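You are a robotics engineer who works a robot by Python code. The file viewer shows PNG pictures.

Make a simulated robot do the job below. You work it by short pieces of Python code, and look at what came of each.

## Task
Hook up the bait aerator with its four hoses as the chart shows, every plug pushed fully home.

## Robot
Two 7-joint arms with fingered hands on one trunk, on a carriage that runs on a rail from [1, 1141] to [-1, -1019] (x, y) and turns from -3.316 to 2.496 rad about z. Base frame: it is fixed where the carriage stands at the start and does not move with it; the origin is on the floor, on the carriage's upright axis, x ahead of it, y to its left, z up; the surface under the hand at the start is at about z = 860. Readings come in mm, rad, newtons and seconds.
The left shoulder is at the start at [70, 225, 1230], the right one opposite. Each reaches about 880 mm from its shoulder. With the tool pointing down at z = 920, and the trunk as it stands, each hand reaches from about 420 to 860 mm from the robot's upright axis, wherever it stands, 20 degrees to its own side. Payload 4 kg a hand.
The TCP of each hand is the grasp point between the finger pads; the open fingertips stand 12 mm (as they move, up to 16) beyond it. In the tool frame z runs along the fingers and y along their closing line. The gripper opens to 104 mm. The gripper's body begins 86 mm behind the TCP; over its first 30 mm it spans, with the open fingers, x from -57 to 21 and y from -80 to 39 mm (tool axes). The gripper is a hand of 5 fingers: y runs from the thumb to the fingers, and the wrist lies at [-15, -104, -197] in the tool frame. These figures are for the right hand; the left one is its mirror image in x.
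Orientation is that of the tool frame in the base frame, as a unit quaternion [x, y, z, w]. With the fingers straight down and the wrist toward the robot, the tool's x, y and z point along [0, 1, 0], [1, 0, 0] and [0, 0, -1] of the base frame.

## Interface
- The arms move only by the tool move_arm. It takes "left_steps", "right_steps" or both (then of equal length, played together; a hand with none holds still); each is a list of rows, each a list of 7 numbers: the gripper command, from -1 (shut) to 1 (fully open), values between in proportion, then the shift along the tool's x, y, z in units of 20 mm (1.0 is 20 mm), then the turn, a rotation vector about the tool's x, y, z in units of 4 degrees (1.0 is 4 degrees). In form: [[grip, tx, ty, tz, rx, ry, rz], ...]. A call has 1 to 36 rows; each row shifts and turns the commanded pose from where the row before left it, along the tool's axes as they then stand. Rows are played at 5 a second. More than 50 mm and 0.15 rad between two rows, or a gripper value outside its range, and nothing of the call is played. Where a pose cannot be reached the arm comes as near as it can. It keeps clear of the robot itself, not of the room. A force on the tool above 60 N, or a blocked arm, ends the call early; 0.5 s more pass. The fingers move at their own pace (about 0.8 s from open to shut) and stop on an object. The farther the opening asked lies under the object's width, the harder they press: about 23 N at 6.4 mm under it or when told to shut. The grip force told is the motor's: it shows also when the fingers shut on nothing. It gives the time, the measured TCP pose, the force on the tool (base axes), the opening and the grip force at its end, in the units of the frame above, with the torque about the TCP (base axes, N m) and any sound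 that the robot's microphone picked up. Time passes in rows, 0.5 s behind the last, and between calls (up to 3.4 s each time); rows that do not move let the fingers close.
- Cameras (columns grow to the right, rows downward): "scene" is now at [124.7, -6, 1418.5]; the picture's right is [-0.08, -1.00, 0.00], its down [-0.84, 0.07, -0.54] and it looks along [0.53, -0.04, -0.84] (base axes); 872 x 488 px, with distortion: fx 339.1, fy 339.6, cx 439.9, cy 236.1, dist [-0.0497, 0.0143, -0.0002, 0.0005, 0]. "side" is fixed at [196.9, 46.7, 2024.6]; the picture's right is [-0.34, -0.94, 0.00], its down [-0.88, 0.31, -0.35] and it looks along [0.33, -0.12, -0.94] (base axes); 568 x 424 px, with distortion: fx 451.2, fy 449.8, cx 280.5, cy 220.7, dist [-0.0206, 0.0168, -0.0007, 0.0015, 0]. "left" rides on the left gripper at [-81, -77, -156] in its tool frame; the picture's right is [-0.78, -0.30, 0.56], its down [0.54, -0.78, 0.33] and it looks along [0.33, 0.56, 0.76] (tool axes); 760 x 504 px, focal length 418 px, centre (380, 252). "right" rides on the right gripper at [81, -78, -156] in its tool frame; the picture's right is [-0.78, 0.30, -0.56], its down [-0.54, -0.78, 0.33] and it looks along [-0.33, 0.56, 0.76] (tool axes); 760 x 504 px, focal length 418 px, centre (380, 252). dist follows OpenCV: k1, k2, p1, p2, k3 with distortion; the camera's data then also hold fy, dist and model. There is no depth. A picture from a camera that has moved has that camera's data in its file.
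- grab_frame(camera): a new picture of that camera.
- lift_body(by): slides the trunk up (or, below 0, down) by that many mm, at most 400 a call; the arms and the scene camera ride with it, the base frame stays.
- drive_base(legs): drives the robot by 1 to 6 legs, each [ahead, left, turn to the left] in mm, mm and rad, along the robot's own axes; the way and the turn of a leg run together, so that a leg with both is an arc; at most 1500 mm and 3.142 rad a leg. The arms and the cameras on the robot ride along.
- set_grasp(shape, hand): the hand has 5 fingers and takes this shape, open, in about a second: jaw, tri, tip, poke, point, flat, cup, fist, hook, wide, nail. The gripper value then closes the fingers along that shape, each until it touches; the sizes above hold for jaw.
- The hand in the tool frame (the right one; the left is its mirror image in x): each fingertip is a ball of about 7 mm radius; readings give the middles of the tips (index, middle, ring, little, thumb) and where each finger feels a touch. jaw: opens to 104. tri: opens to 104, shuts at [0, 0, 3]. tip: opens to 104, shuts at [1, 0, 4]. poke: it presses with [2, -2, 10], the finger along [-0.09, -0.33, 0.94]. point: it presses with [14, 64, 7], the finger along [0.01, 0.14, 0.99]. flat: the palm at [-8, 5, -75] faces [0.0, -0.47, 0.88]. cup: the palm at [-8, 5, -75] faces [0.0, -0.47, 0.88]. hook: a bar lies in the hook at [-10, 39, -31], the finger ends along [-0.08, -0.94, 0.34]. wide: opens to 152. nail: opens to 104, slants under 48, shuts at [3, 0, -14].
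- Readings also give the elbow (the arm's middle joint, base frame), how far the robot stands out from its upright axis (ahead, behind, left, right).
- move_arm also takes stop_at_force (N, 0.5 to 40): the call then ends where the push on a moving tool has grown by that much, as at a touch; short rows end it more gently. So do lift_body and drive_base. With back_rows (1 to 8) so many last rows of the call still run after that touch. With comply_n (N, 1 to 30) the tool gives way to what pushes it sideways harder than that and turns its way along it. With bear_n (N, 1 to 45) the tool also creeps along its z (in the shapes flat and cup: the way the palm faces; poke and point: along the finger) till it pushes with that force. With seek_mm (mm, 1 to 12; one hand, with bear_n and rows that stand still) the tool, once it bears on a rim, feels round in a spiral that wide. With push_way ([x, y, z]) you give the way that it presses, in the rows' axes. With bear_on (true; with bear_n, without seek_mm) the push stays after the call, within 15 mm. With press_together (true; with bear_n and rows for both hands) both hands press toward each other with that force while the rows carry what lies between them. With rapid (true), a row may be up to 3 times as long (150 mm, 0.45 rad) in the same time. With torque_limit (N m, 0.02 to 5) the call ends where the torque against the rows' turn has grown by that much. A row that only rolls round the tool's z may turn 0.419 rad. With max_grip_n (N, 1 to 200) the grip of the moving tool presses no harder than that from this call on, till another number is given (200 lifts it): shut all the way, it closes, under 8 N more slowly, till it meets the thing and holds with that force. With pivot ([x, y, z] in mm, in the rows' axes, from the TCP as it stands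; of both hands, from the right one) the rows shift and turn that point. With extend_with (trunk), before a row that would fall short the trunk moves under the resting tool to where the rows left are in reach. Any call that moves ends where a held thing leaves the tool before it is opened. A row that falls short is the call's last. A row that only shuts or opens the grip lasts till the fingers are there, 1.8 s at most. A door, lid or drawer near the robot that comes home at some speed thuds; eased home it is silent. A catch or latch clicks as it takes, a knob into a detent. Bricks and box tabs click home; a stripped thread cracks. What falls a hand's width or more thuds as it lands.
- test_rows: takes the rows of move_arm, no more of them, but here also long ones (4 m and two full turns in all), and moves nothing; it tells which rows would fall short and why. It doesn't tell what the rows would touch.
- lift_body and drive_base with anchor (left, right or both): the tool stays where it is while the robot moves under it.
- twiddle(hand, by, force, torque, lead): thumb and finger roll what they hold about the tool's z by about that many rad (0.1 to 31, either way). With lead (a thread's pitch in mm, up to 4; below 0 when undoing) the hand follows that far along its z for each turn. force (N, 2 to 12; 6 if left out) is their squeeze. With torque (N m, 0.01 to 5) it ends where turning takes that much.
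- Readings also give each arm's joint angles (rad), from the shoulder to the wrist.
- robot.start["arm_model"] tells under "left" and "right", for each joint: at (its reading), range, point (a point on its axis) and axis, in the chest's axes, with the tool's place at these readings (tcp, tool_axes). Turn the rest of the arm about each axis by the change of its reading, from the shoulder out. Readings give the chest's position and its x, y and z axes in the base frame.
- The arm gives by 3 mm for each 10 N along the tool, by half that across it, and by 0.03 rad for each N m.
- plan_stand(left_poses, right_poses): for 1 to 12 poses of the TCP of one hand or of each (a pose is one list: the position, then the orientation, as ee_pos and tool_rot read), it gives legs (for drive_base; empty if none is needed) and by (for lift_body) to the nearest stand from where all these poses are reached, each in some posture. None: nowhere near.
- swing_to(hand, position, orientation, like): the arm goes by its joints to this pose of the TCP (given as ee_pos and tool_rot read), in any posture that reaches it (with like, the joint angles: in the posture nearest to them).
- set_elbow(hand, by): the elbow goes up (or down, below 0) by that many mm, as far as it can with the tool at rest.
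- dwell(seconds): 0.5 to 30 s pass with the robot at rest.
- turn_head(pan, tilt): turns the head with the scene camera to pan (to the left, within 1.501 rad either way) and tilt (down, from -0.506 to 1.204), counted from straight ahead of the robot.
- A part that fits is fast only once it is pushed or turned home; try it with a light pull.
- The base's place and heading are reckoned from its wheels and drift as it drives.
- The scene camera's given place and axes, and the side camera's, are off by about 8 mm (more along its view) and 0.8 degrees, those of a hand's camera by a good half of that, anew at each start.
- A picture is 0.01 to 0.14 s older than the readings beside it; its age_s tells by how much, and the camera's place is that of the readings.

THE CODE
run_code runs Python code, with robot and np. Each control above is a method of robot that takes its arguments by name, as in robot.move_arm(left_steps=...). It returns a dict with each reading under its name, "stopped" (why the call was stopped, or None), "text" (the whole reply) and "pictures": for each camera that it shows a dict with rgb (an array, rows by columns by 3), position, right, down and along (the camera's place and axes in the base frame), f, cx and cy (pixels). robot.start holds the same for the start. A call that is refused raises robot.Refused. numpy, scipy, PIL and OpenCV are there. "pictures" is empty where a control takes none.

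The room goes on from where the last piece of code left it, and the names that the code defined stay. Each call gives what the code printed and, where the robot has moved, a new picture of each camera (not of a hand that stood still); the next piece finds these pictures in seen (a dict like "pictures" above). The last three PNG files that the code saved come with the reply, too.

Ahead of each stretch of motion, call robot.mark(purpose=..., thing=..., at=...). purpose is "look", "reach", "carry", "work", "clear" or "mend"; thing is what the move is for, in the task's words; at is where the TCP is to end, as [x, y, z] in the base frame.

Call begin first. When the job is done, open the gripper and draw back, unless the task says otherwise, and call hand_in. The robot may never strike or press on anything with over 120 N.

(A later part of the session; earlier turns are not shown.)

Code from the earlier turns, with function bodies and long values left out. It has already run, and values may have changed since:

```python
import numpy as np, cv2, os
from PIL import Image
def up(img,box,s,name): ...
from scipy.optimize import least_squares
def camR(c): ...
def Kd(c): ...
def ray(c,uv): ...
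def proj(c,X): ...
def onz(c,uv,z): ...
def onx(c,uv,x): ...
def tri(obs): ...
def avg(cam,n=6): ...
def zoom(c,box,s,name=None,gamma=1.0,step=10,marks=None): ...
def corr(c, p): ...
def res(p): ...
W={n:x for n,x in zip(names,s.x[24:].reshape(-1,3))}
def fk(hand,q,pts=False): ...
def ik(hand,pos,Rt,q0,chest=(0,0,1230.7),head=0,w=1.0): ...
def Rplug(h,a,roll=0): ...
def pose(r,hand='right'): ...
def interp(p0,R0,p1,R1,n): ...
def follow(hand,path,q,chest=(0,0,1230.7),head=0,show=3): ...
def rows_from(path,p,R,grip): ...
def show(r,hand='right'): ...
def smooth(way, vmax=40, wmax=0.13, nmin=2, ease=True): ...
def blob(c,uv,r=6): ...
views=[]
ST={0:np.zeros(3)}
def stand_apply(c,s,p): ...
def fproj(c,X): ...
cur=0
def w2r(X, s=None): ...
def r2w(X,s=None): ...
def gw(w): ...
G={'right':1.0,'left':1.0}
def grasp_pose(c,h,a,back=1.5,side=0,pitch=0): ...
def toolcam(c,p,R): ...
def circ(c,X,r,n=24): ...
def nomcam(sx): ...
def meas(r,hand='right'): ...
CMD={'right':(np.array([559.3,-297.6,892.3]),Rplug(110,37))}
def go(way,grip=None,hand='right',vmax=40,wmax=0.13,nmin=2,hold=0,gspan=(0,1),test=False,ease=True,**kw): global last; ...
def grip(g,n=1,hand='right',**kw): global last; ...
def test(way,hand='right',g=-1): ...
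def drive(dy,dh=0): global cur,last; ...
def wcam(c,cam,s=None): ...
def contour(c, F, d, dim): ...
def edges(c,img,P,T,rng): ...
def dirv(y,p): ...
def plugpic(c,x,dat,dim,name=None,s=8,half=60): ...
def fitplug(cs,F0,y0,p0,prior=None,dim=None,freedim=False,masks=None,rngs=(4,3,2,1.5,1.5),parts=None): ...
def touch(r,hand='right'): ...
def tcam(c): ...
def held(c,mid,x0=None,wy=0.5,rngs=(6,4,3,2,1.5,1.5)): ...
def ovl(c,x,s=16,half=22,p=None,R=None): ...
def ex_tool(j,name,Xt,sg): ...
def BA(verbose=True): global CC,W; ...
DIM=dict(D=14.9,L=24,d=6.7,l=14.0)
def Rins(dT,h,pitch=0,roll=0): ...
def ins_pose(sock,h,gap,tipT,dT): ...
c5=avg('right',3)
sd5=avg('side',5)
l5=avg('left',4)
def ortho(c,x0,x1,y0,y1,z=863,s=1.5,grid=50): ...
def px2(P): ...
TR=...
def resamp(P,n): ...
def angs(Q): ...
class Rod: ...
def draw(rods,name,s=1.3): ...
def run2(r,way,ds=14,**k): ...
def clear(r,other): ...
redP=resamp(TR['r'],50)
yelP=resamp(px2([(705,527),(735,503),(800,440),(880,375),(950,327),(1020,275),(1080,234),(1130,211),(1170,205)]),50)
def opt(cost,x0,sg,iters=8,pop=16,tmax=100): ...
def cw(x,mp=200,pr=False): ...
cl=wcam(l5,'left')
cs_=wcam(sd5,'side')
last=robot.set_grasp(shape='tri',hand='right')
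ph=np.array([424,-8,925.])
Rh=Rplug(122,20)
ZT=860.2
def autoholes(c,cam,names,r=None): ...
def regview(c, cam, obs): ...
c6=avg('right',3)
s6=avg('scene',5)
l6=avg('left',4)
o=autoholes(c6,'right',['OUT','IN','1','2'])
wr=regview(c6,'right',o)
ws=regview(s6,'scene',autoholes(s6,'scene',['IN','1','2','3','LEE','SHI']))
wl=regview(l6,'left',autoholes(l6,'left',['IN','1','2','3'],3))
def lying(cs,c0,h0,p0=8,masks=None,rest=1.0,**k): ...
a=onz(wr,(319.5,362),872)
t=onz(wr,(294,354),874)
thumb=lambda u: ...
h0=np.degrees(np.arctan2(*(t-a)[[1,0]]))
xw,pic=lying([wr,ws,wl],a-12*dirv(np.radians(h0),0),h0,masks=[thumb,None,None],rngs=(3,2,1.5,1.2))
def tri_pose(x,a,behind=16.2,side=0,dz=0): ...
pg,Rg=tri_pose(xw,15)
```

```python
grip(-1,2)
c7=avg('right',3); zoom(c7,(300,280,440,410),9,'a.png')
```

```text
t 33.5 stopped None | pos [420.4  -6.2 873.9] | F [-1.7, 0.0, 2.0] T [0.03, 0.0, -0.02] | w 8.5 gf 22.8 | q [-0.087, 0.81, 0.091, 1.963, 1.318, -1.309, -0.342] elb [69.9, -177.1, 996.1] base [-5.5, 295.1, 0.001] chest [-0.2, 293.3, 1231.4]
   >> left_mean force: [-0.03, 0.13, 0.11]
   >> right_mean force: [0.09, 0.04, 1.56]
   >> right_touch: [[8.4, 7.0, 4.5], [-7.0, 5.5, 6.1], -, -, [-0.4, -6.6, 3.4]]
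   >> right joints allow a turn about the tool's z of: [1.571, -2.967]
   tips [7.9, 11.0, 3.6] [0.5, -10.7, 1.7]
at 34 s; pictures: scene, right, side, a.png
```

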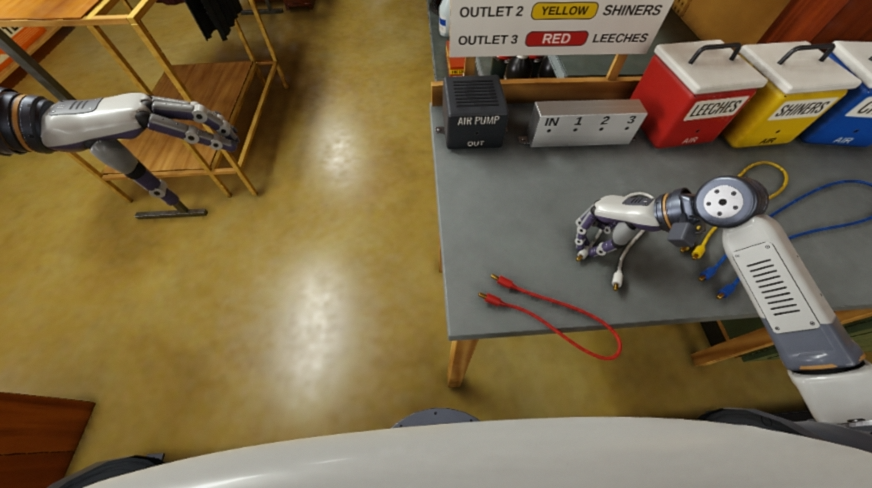

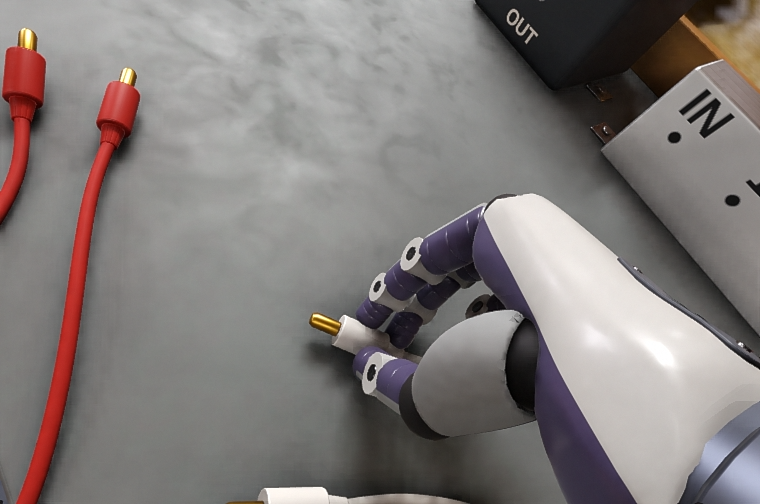

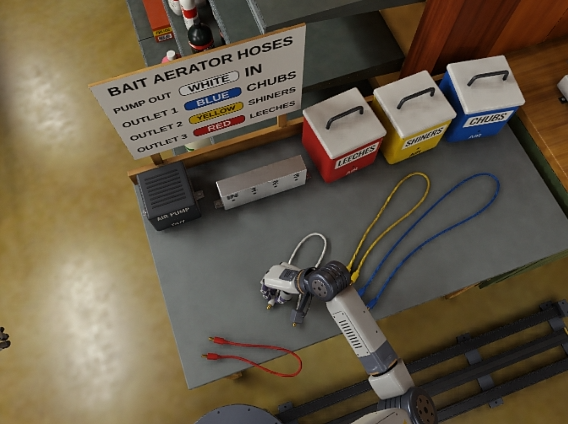

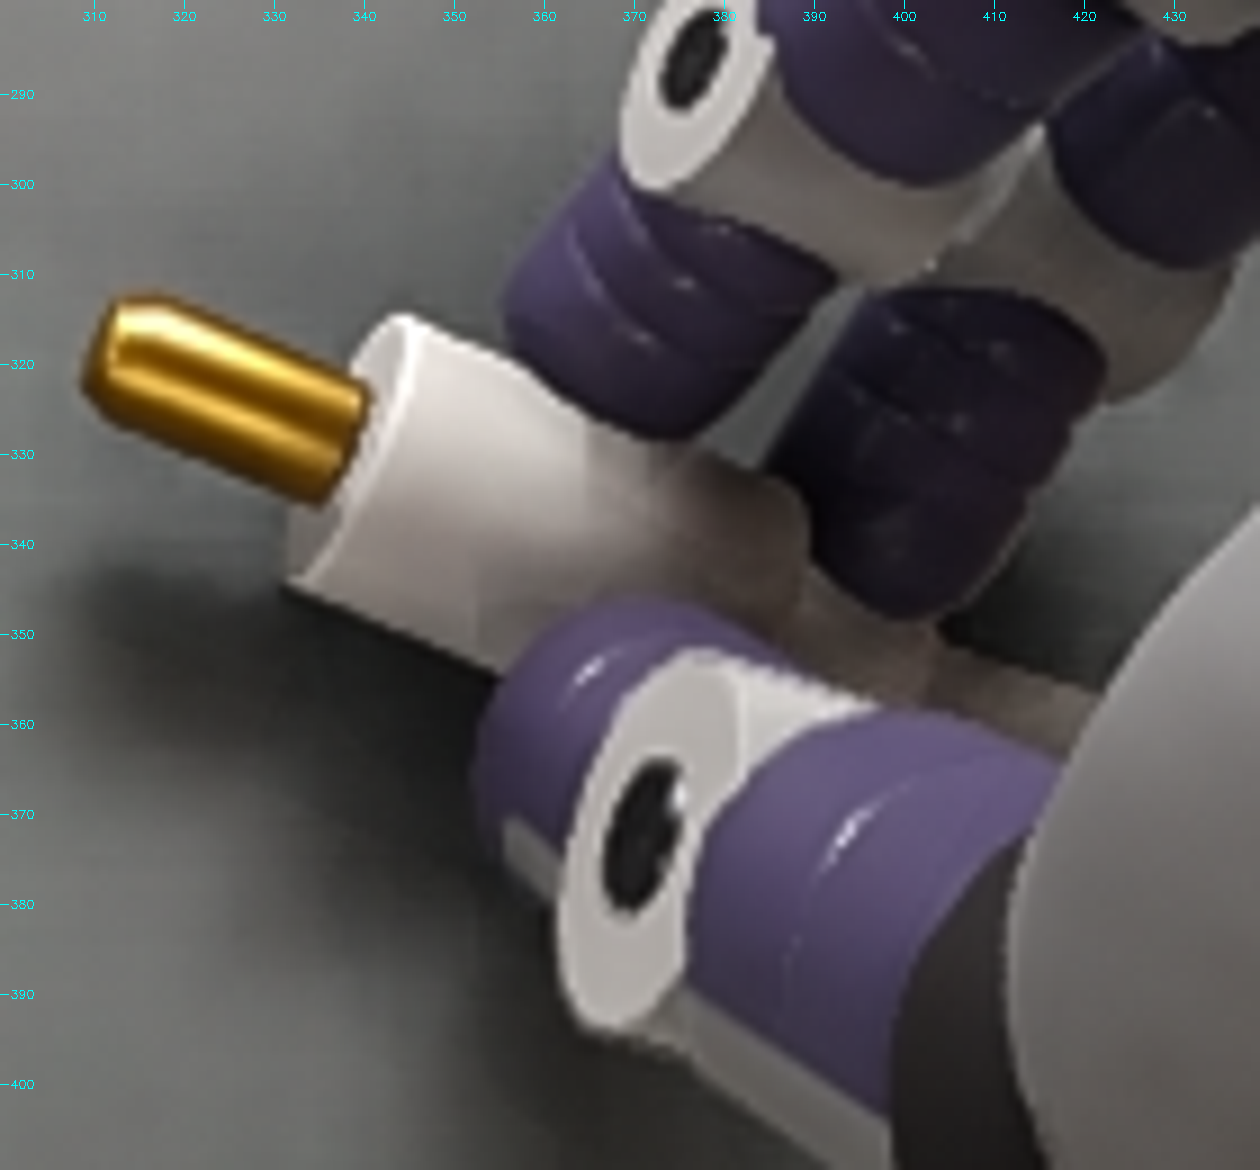

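```python
def held(c,mid=(0.3,0.3,4.6),x0=None,wy=0.6,rngs=(6,4,3,2,1.5,1.2),pr=True):
    tc=tcam(c); mid=np.array(mid,float)
    def prior(x):
        d=dirv(*x[3:5]); v=mid-x[:3]; v-=(v@d)*d; return np.r_[v/wy,x[3]/0.1]
    mask=lambda u:((u[:,0]-369)**2+(u[:,1]-363)**2>20**2)&~((u[:,0]>369)&(u[:,1]>348))&((u[:,0]-370)**2+(u[:,1]-313)**2>16**2)
    if x0 is None: x0=np.r_[mid+17*dirv(0,.1),0,.1]
    x,dat,dm=fitplug([tc],x0[:3],x0[3],x0[4],prior=prior,masks=[mask],rngs=rngs)
    d=dirv(*x[3:5]); tip=x[:3]+DIM['l']*d
    if pr: print('held: face',x[:3],'yaw,tilt',np.degrees(x[3:5]),'tip',tip,'tip px',fproj(tc,tip)[0])
    return x,tip,d,plugpic(tc,x,dat[0],dm)
xh,tipT,dT,pic0=held(c7)
def hose_clear(way):
    for mp in (120,200,300):
        r=run2(Rod(TR['w'],TR['wnow'],K=1e7,mp=mp),way); print(mp,r.rep(),'red %.0f yel %.0f'%(clear(r,redP),clear(r,yelP)))
hose_clear([(435,5,85),(455,5,40),(520,-5,3),(600,5,-3),(655,11,0),(688,11,0)])
hose_clear([(440,10,85),(470,0,35),(520,-15,-5),(600,0,-5),(655,11,0),(688,11,0)])
hose_clear([(430,-10,70),(450,-20,30),(520,-10,5),(600,11,0),(688,11,0)])
robot.mark(purpose='carry',thing='white hose plug to IN',at=[660,11,912])
go([(pg+[0,0,25],Rg),([436,2,925],Rplug(85,12))],vmax=16,wmax=0.1)
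c8=avg('right',3); xh,tipT,dT,pic=held(c8,x0=xh); Image.fromarray(np.vstack([pic0,pic])).save('a.png'); print(last['right_fingertips'])
```

```text
held: face [18.   -0.28  9.61] yaw,tilt [-1.91 10.73] tip [31.74 -0.74 12.22] tip px [309.87 316.47]
120 free plug [480. 155.] heading 89 | bend at held plug max 6.5 end 2.2 /m red 41 yel 1
200 free plug [395. 119.] heading 116 | bend at held plug max 8.1 end 2.8 /m red 8 yel 1
300 free plug [350.  83.] heading 132 | bend at held plug max 9.6 end 2.9 /m red 3 yel 2
120 free plug [493. 157.] heading 85 | bend at held plug max 6.9 end 2.1 /m red 43 yel 0
200 free plug [403. 127.] heading 113 | bend at held plug max 8.6 end 2.5 /m red 18 yel 1
300 free plug [357.  94.] heading 129 | bend at held plug max 10.4 end 2.7 /m red 1 yel 2
120 free plug [491. 155.] heading 86 | bend at held plug max 5.8 end 2.2 /m red 55 yel 1
200 free plug [406. 126.] heading 112 | bend at held plug max 6.6 end 2.7 /m red 28 yel 1
300 free plug [367.  97.] heading 126 | bend at held plug max 7.6 end 3.0 /m red 7 yel 2
t 35.4 stopped stopped in row 6 (right hand): the held thing left the tool; the commanded pose is now the measured one | pos [424.4  -4.8 905.7] | F [0.7, -0.7, -0.7] T [-0.02, 0.02, -0.01] | w 0.0 gf 21.6 | q [-0.108, 0.815, 0.148, 2.084, 1.213, -1.312, -0.094] elb [65.5, -179.2, 998.8] base [-5.5, 295.1, 0.001] chest [-0.7, 293.9, 1229.9]
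   >> right joints allow a turn about the tool's z of: [2.618, -3.142]
   >> stopped in row 6 (right hand): the held thing left the tool; the commanded pose is now the measured one
   meas [424.7  -5.  905.1] err [-11.3  -7.  -19.9] [ 2.14  0.84 32.72]
held: face [18.44 -0.22  5.2 ] yaw,tilt [5.04 0.83] tip [32.38  1.01  5.41] tip px [316.79 309.14]
[[8.7, 3.8, 4.2], [-9.2, 5.0, 3.8], [-24.7, -7.2, -54.8], [-37.2, -7.7, -62.7], [-0.1, -5.2, 2.6]]
at 35 s; pictures: scene, right, side, a.png
```

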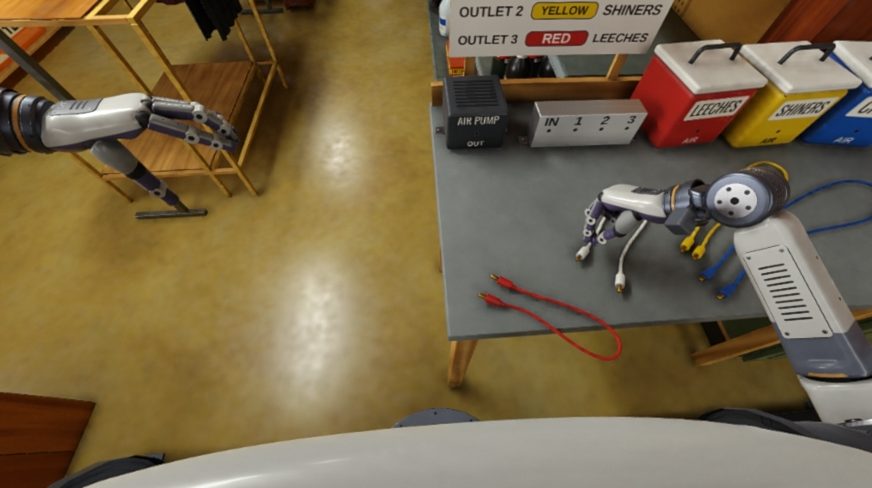

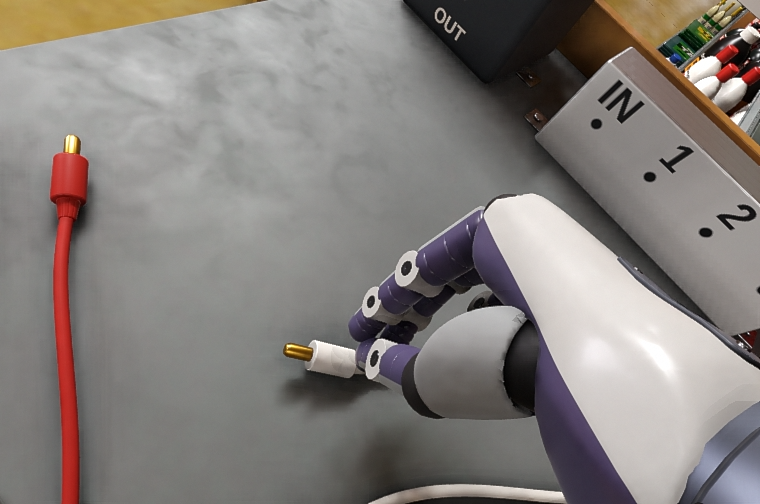

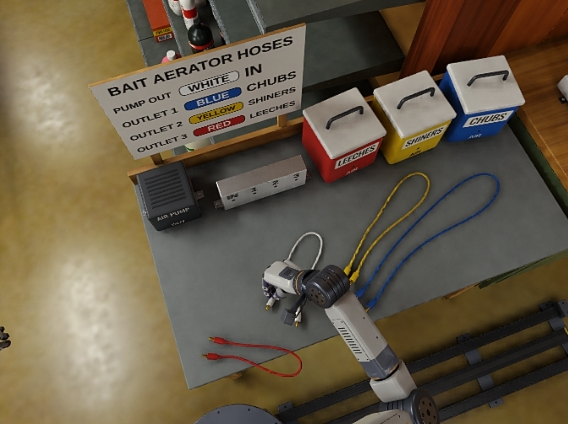

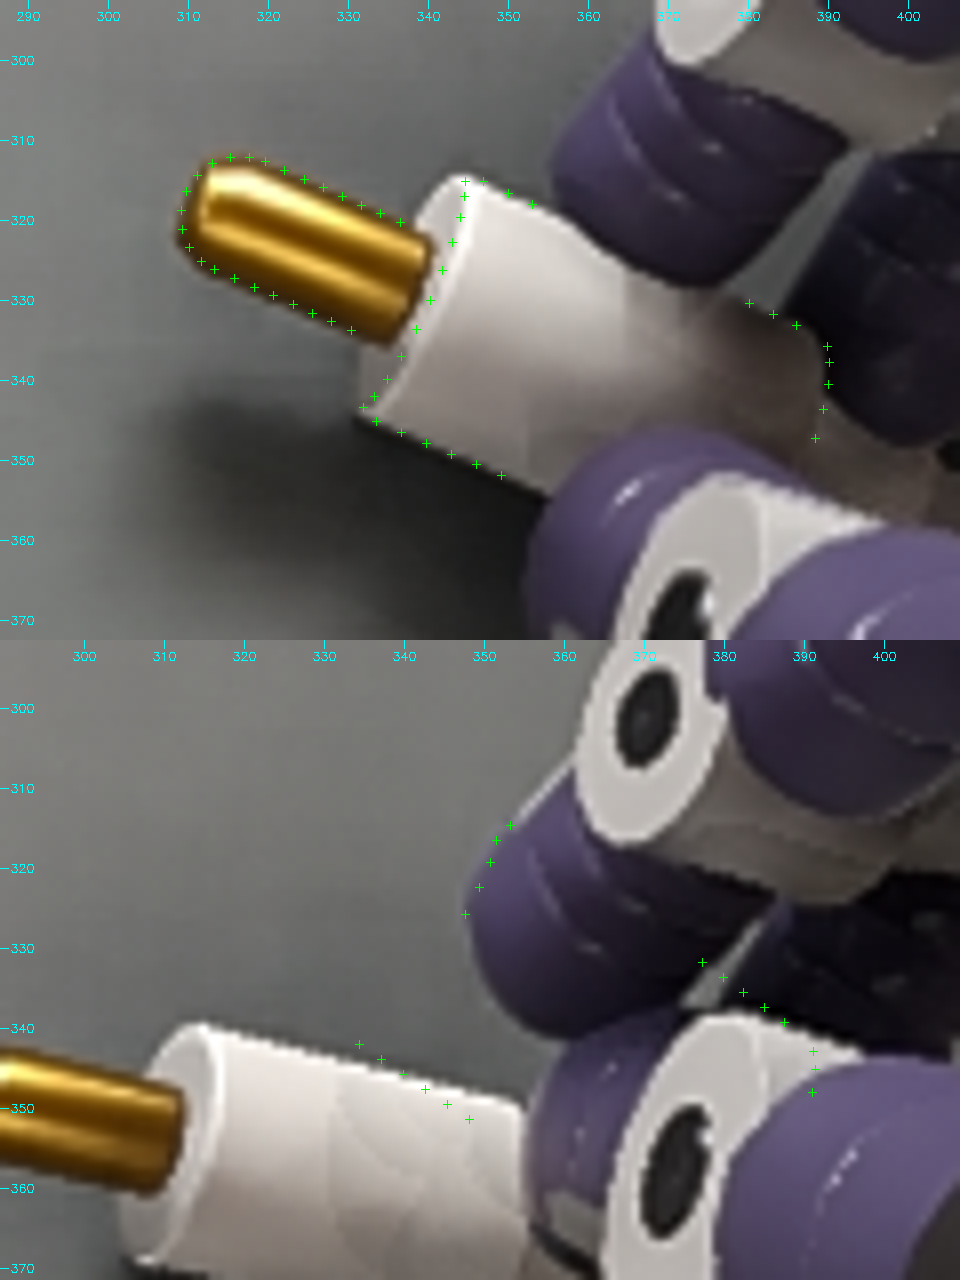

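```python
robot.mark(purpose='mend',thing='white hose plug that slipped out',at=[421,-5,890])
last=robot.set_grasp(shape='nail',hand='right'); G['right']=1.0; show(last); print(last['right_fingertips'])
grip(gw(26),3); print(last['right_fingertips'])
c9=avg('right',3); s9=avg('scene',5); l9=avg('left',5)
zoom(c9,(270,230,470,430),6,'a.png'); zoom(s9,(560,170,680,300),9,'b.png'); zoom(l9,(500,60,620,180),9,'c.png')
```

```text
t 36.2 stopped None | pos [424.4  -4.8 905.8] | F [0.5, 0.3, 0.0] T [0.0, 0.0, 0.03] | w 93.4 gf 0.0 | q [-0.108, 0.815, 0.148, 2.082, 1.213, -1.312, -0.096] elb [65.5, -179.2, 998.8] base [-5.5, 295.1, 0.001] chest [-1.1, 294.4, 1229.9]
[[0.3, 56.2, 3.2], [-9.0, -5.3, -44.2], [-25.2, -6.7, -55.4], [-35.9, -8.5, -63.6], [-1.1, -56.8, 2.5]]
t 38.6 stopped None | pos [424.3  -4.8 905.7] | F [0.6, -0.2, 0.0] T [0.03, 0.0, -0.02] | w 25.5 gf 0.1 | q [-0.108, 0.815, 0.148, 2.082, 1.213, -1.312, -0.096] elb [65.5, -179.2, 998.8] base [-5.5, 295.1, 0.001] chest [-1.1, 294.3, 1229.9]
   >> left_mean force: [0.08, -0.04, -0.04]
   >> right_mean force: [-0.16, -0.22, -0.03]
   >> right joints allow a turn about the tool's z of: [2.618, -3.142]
   tips [1.8, 19.7, -13.6] [1.8, -20.8, -14.7]
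[[1.8, 19.7, -13.6], [-9.1, -4.1, -46.9], [-24.5, -7.1, -55.1], [-37.2, -7.8, -61.9], [1.8, -20.8, -14.7]]
at 39 s; pictures: scene, right, side, a.png, b.png, c.png
```

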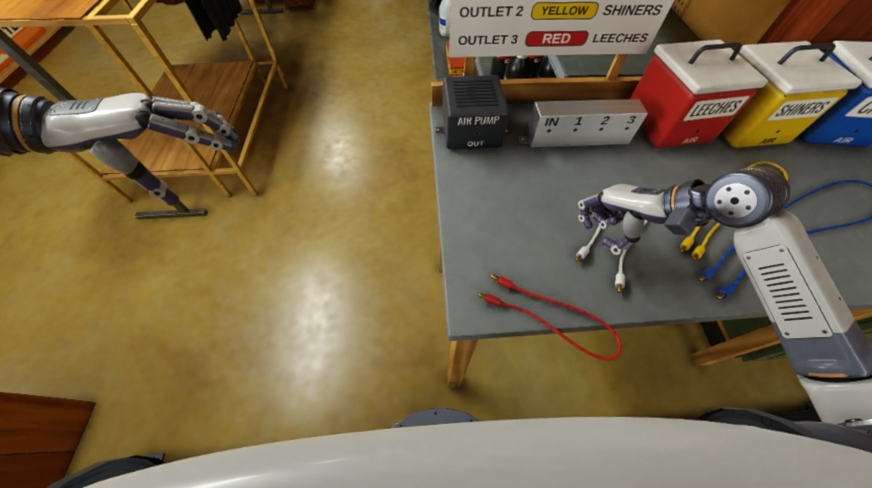

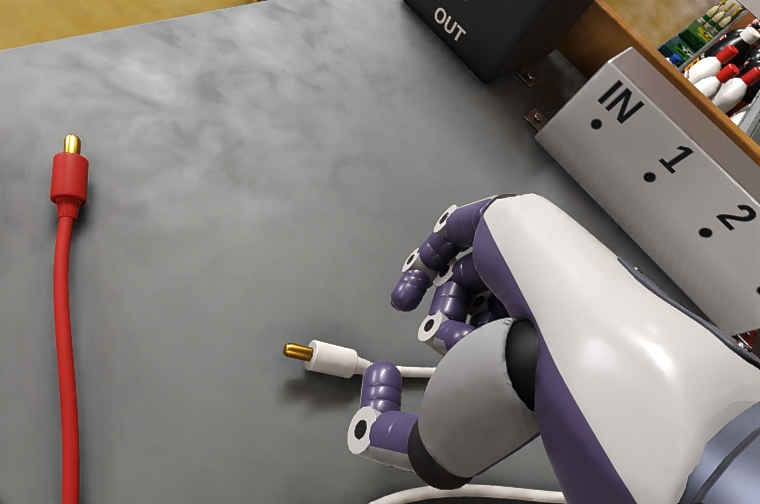

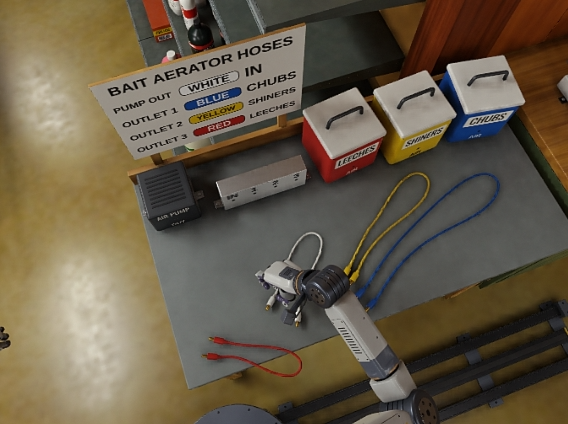

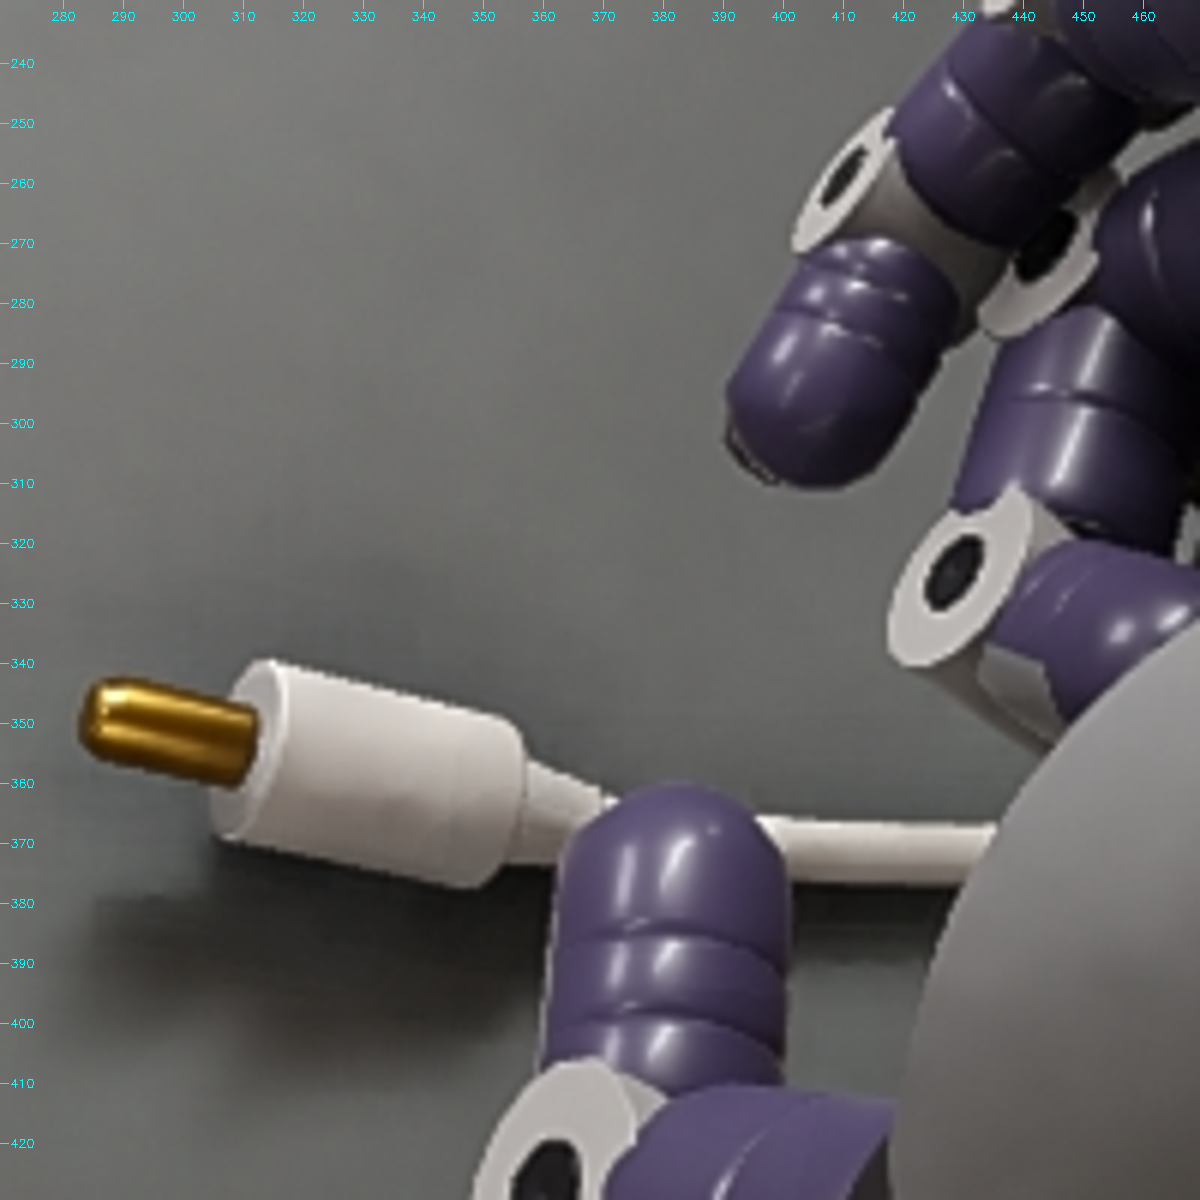

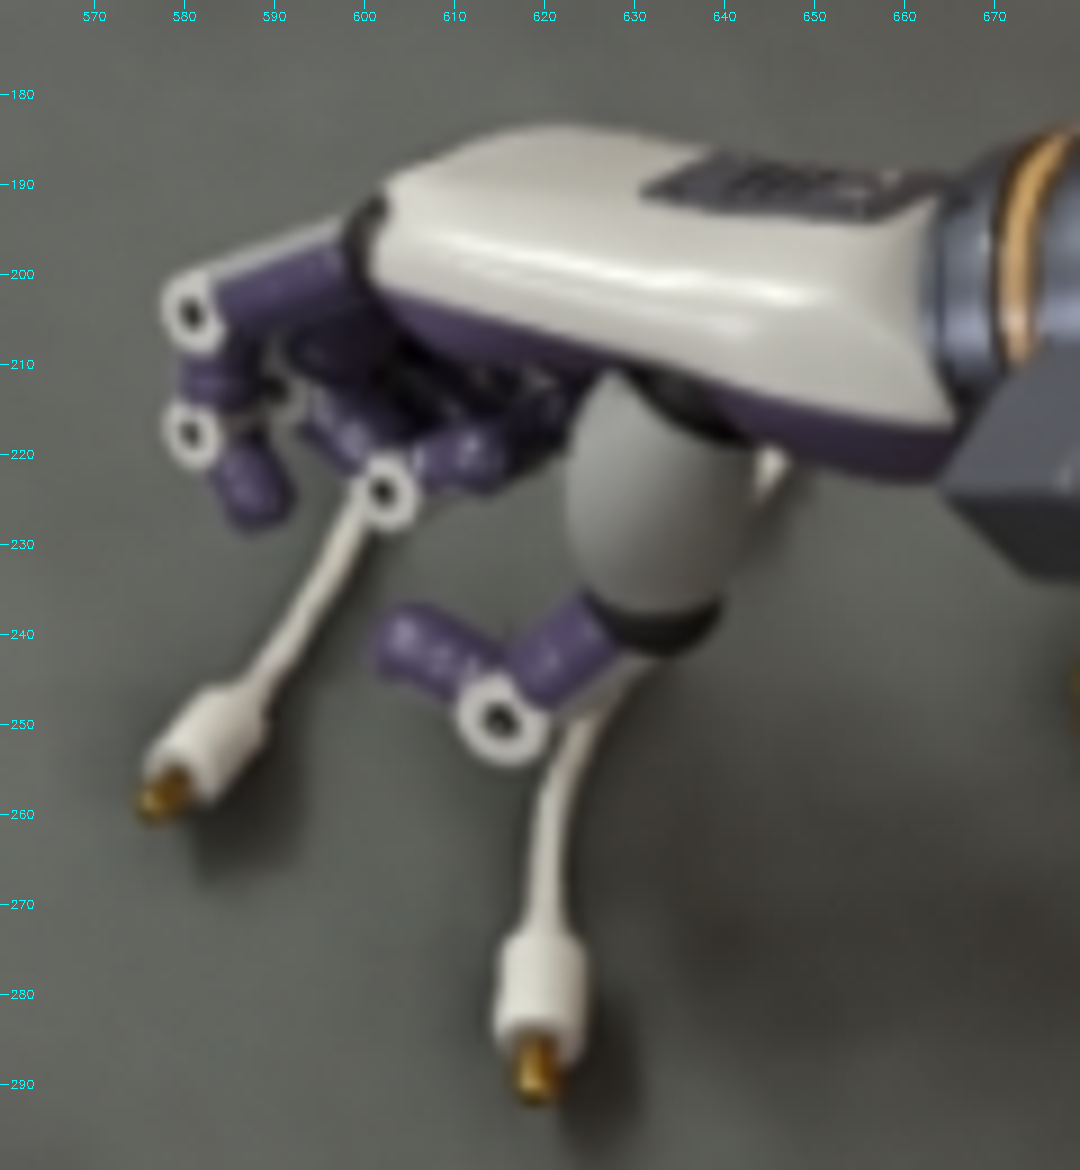

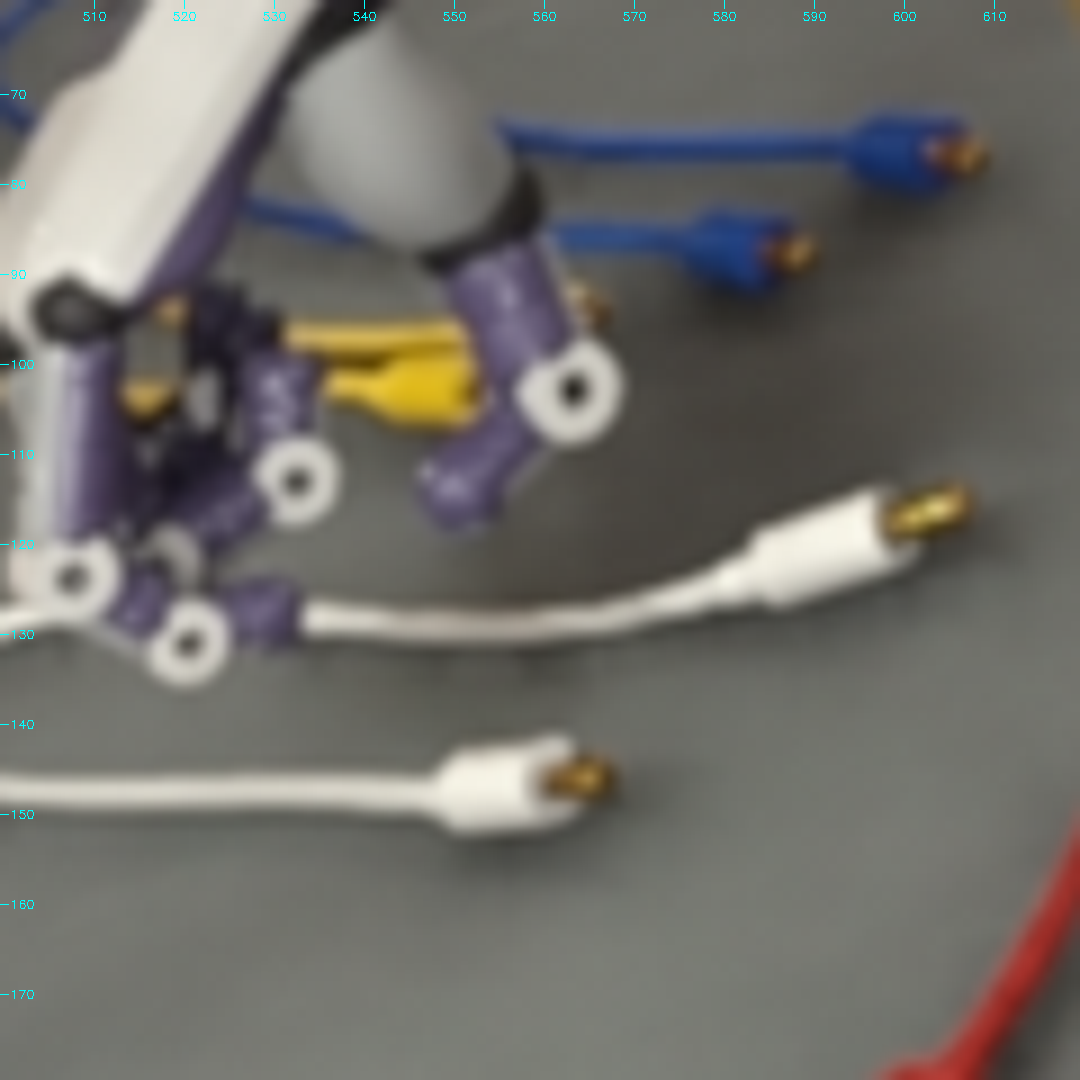

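```python
wr=regview(c9,'right',autoholes(c9,'right',['IN','1','2']))
ws=regview(s9,'scene',autoholes(s9,'scene',['IN','1','2','3','LEE','SHI']))
wl=regview(l9,'left',autoholes(l9,'left',['IN','1','2','3'],3))
a=onz(wr,(311,354),872); t=onz(wr,(283,349),875); h0=np.degrees(np.arctan2(*(t-a)[[1,0]]))
xw,pic=lying([wr,ws,wl],a-12*dirv(np.radians(h0),0),h0,12,rngs=(3,2,1.5,1.2)); Image.fromarray(pic).save('a.png')
# joint places of the nail shape, from the three views
p,R=meas(last)
for n,ob in {'thumbIP':[(362,428),(615,249.4),(563.3,102.8)],'idxDIP':[(410.5,258.5),(581,217.7),(520.4,131)],'idxPIP':[(447,217),(581,204.2),(507.6,123.6)],'midDIP':[(428.5,325),(602,224),(532.4,113)],'thumbtip':[(383,378),(605,241),(550.3,113.8)],'idxtip':[(406,296),(587.5,224),(530,128)]}.items():
    X,e=tri(list(zip([wr,ws,wl],ob))); print(n,R.T@(w2r(X)-p),e)
```

```text
right {'IN': [0.5, 2.8], '1': [0.5, 2.9], '2': [0.6, 2.9]}
  reg right [-0.28 -1.5  -0.06] [ 0.1  -0.02 -0.05]
scene {'IN': [0.0, 0.1], '1': [-0.1, 0.1], '2': [-0.1, 0.2], '3': [-0.1, 0.2], 'LEE': [0.1, 0.2], 'SHI': [-0.2, 0.2]}
  reg scene [-0.1  -0.05 -0.09] [ 0.01  0.01 -0.01]
left {'IN': [0.2, -1.3], '1': [0.0, -1.4], '2': [-0.0, -1.5], '3': [0.3, -1.1]}
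  reg left [-0.02  0.75  0.15] [-0.12 -0.01 -0.  ]
lying: face [407.24  13.8  871.19] heading,pitch [131.66  11.38]
thumbIP [  7.38 -40.75 -19.87] [0.6, 0.3, 0.5]
idxDIP [  7.78  38.55 -16.83] [0.4, 0.4, 0.2]
idxPIP [  9.42  52.35 -38.71] [0.9, 0.5, 0.4]
midDIP [ -2.54   5.52 -30.38] [0.1, 0.1, 0.0]
thumbtip [  1.64 -18.05 -14.01] [0.5, 0.8, 0.4]
idxtip [  2.31  22.44 -12.61] [0.7, 1.3, 1.5]
at 39 s; pictures: a.png
```

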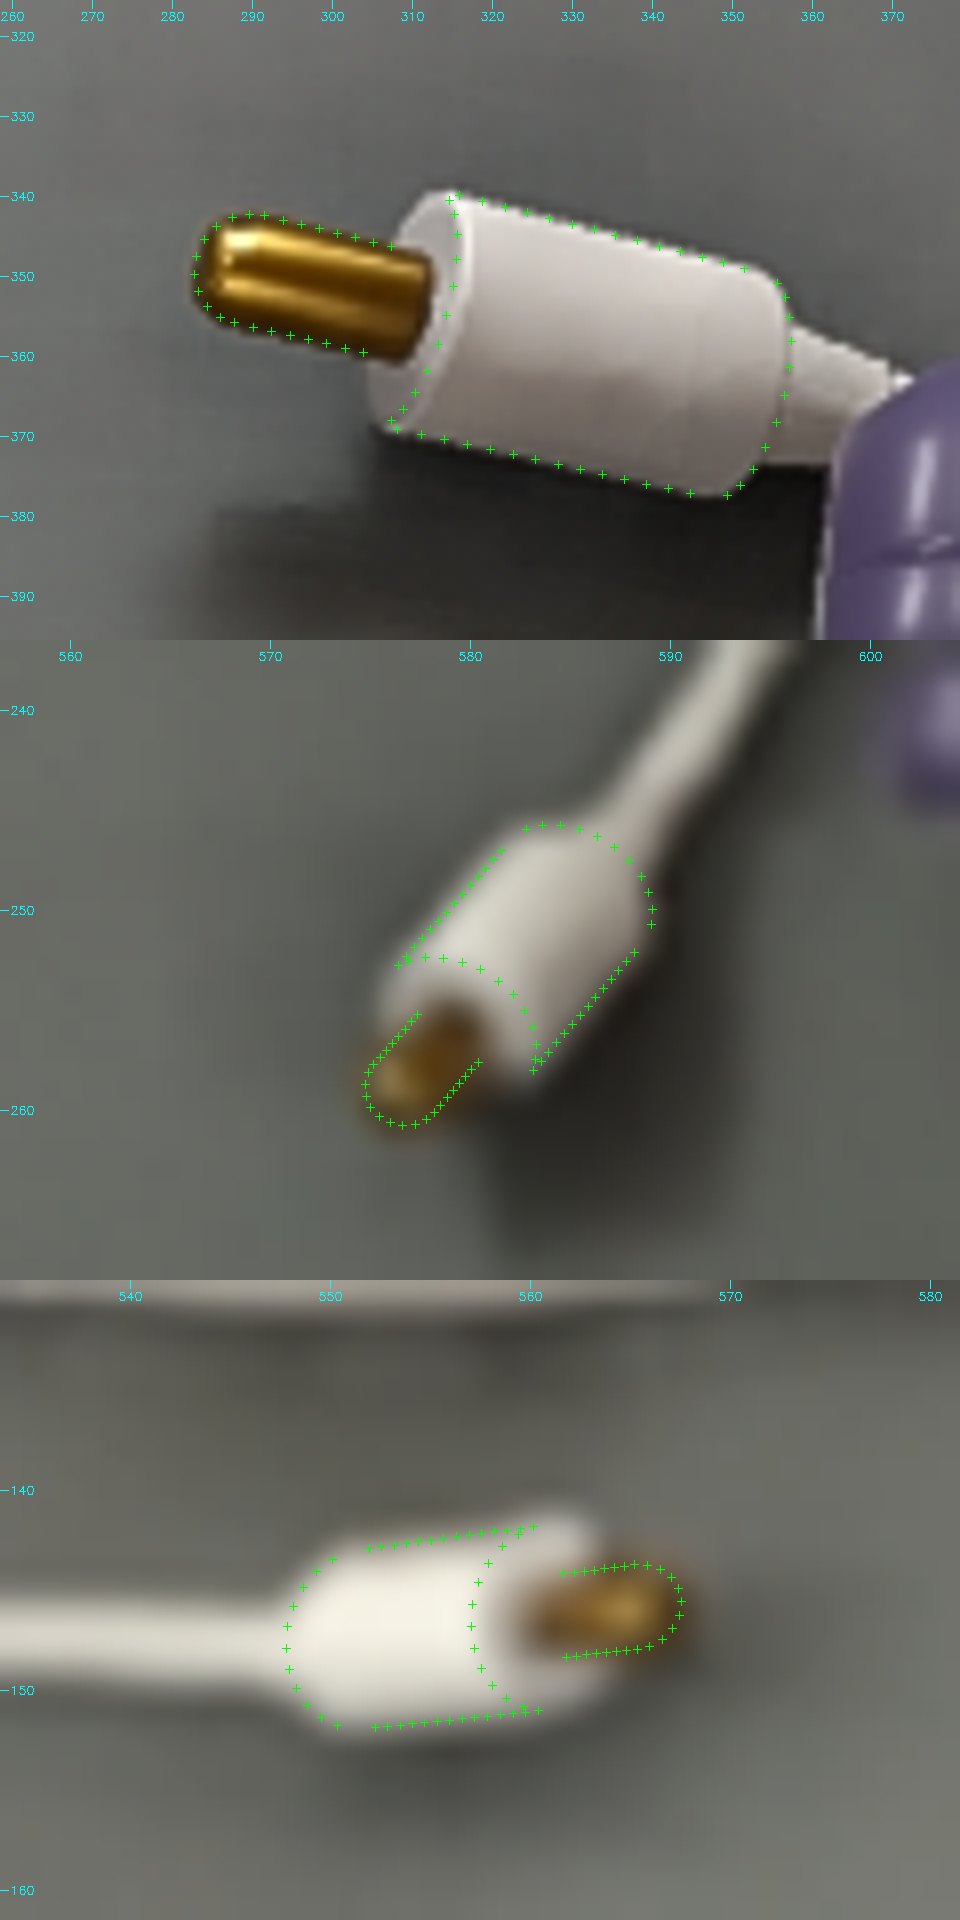

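```python
NP=np.array([2.0,0.5,-14.0])
def nail_pose(x,a,behind=14,side=0,dz=0):
    d=dirv(*x[3:5]); c=w2r(x[:3]-behind*d); R=Rplug(np.degrees(x[3]-ST[cur][2]),a)
    c[2]=ZT+7.3+dz
    return c-R@(NP-[0,side,0]),R
pg,Rg=nail_pose(xw,18); print(pg)
robot.mark(purpose='reach',thing='white hose plug',at=pg.tolist())
go([(pg+[0,0,28],Rg),(pg+[0,0,9],Rg)],vmax=14,wmax=0.08)
go([(pg+[0,0,-1],Rg)],vmax=3,stop_at_force=3)
```

```text
[415.02   5.39 853.57]
t 40.4 stopped None | pos [413.7   4.9 862.8] | F [-0.1, 0.7, 0.6] T [0.01, 0.06, 0.02] | w 25.7 gf 0.0 | q [-0.066, 0.798, 0.049, 1.916, 1.379, -1.328, -0.417] elb [73.6, -174.8, 990.3] base [-5.5, 295.1, 0.001] chest [-1.0, 294.3, 1229.9]
   >> right joints allow a turn about the tool's z of: [2.967, -2.793]
   meas [414.4   5.1 862.1] err [-0.6 -0.3 -0.5] [ 0.26 -0.2   0.21]
t 41.6 stopped None | pos [415.8   5.6 854.7] | F [0.0, -1.3, 1.9] T [-0.03, 0.01, 0.02] | w 25.7 gf 0.1 | q [-0.068, 0.787, 0.037, 1.897, 1.37, -1.314, -0.436] elb [75.4, -172.4, 990.1] base [-5.5, 295.1, 0.001] chest [-1.2, 294.3, 1229.9]
   >> right_touch: [-, -, -, -, [-3.3, -23.6, -6.6]]
   >> right joints allow a turn about the tool's z of: [2.967, -2.793]
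   meas [415.6   5.4 854.3] err [0.6 0.  1.8] [ 0.28 -0.15  0.1 ]
at 42 s; pictures: scene, right, side
```

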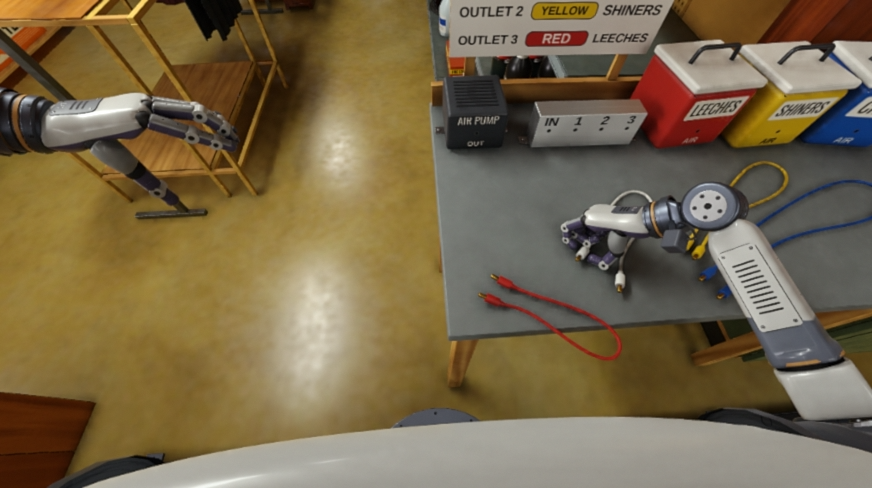

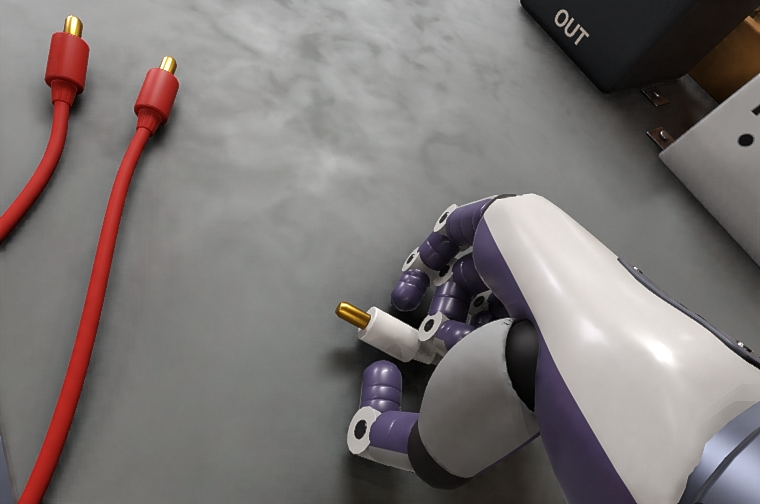

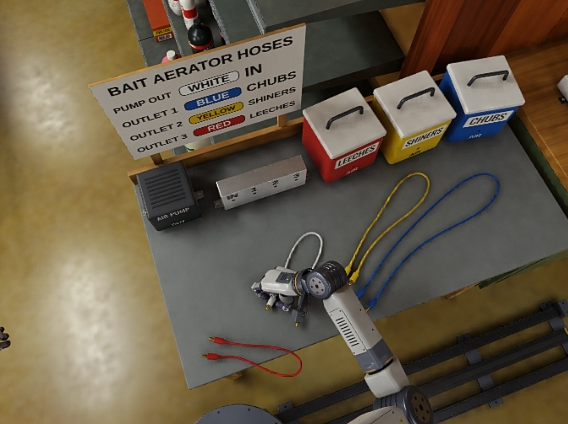

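```python
grip(-1,1,max_grip_n=8); print(last['right_fingertips'])
ca=avg('right',2)
robot.mark(purpose='carry',thing='white hose plug to IN',at=[660,11,896])
go([(pg+[0,0,25],Rg)],vmax=8); print(last['right_fingertips'])
cb=avg('right',3); lb=avg('left',4)
Image.fromarray(np.hstack([zoom(ca,(320,270,450,400),6),zoom(cb,(320,270,450,400),6)])).save('a.png')
zoom(lb,(510,80,610,180),9,'b.png')
```

```text
t 43.2 stopped None | pos [414.7   3.9 852.7] | F [-0.6, 0.4, 1.2] T [0.02, 0.0, 0.0] | w 9.7 gf 7.6 | q [-0.07, 0.785, 0.037, 1.897, 1.368, -1.312, -0.438] elb [72.1, -174.7, 991.5] base [-5.5, 295.1, 0.001] chest [-1.2, 294.3, 1229.9]
   >> left_mean force: [0.04, -0.24, 0.15]
   >> right_mean force: [0.0, -0.22, 0.99]
   >> right_touch: [[2.9, 7.0, -14.2], -, -, -, [2.9, -8.7, -14.7]]
   >> right joints allow a turn about the tool's z of: [2.967, -2.793]
   tips [2.8, 10.7, -13.9] [3.8, -13.8, -16.5]
[[2.8, 10.7, -13.9], [-9.4, -3.5, -51.7], [-24.7, -7.7, -60.1], [-35.9, -8.4, -66.4], [3.8, -13.8, -16.5]]
t 44.7 stopped None | pos [416.3   7.2 878.7] | F [0.7, 0.4, -0.4] T [0.0, 0.03, 0.0] | w 9.2 gf 7.7 | q [-0.051, 0.815, 0.058, 1.943, 1.393, -1.346, -0.382] elb [78.3, -181.4, 994.5] base [-5.5, 295.1, 0.001] chest [-1.0, 294.3, 1229.9]
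   >> right_touch: [[2.9, 6.9, -14.6], -, -, -, [3.0, -8.1, -15.6]]
   >> right joints allow a turn about the tool's z of: [1.571, -2.967]
   meas [416.4   7.3 878.4] err [ 1.4  1.9 -0.2] [ 0.32 -0.16  0.15]
[[2.8, 10.7, -13.9], [-8.9, -3.7, -59.7], [-24.4, -5.9, -65.0], [-37.0, -5.6, -72.1], [3.1, -14.7, -15.2]]
at 45 s; pictures: scene, right, side, a.png, b.png
```

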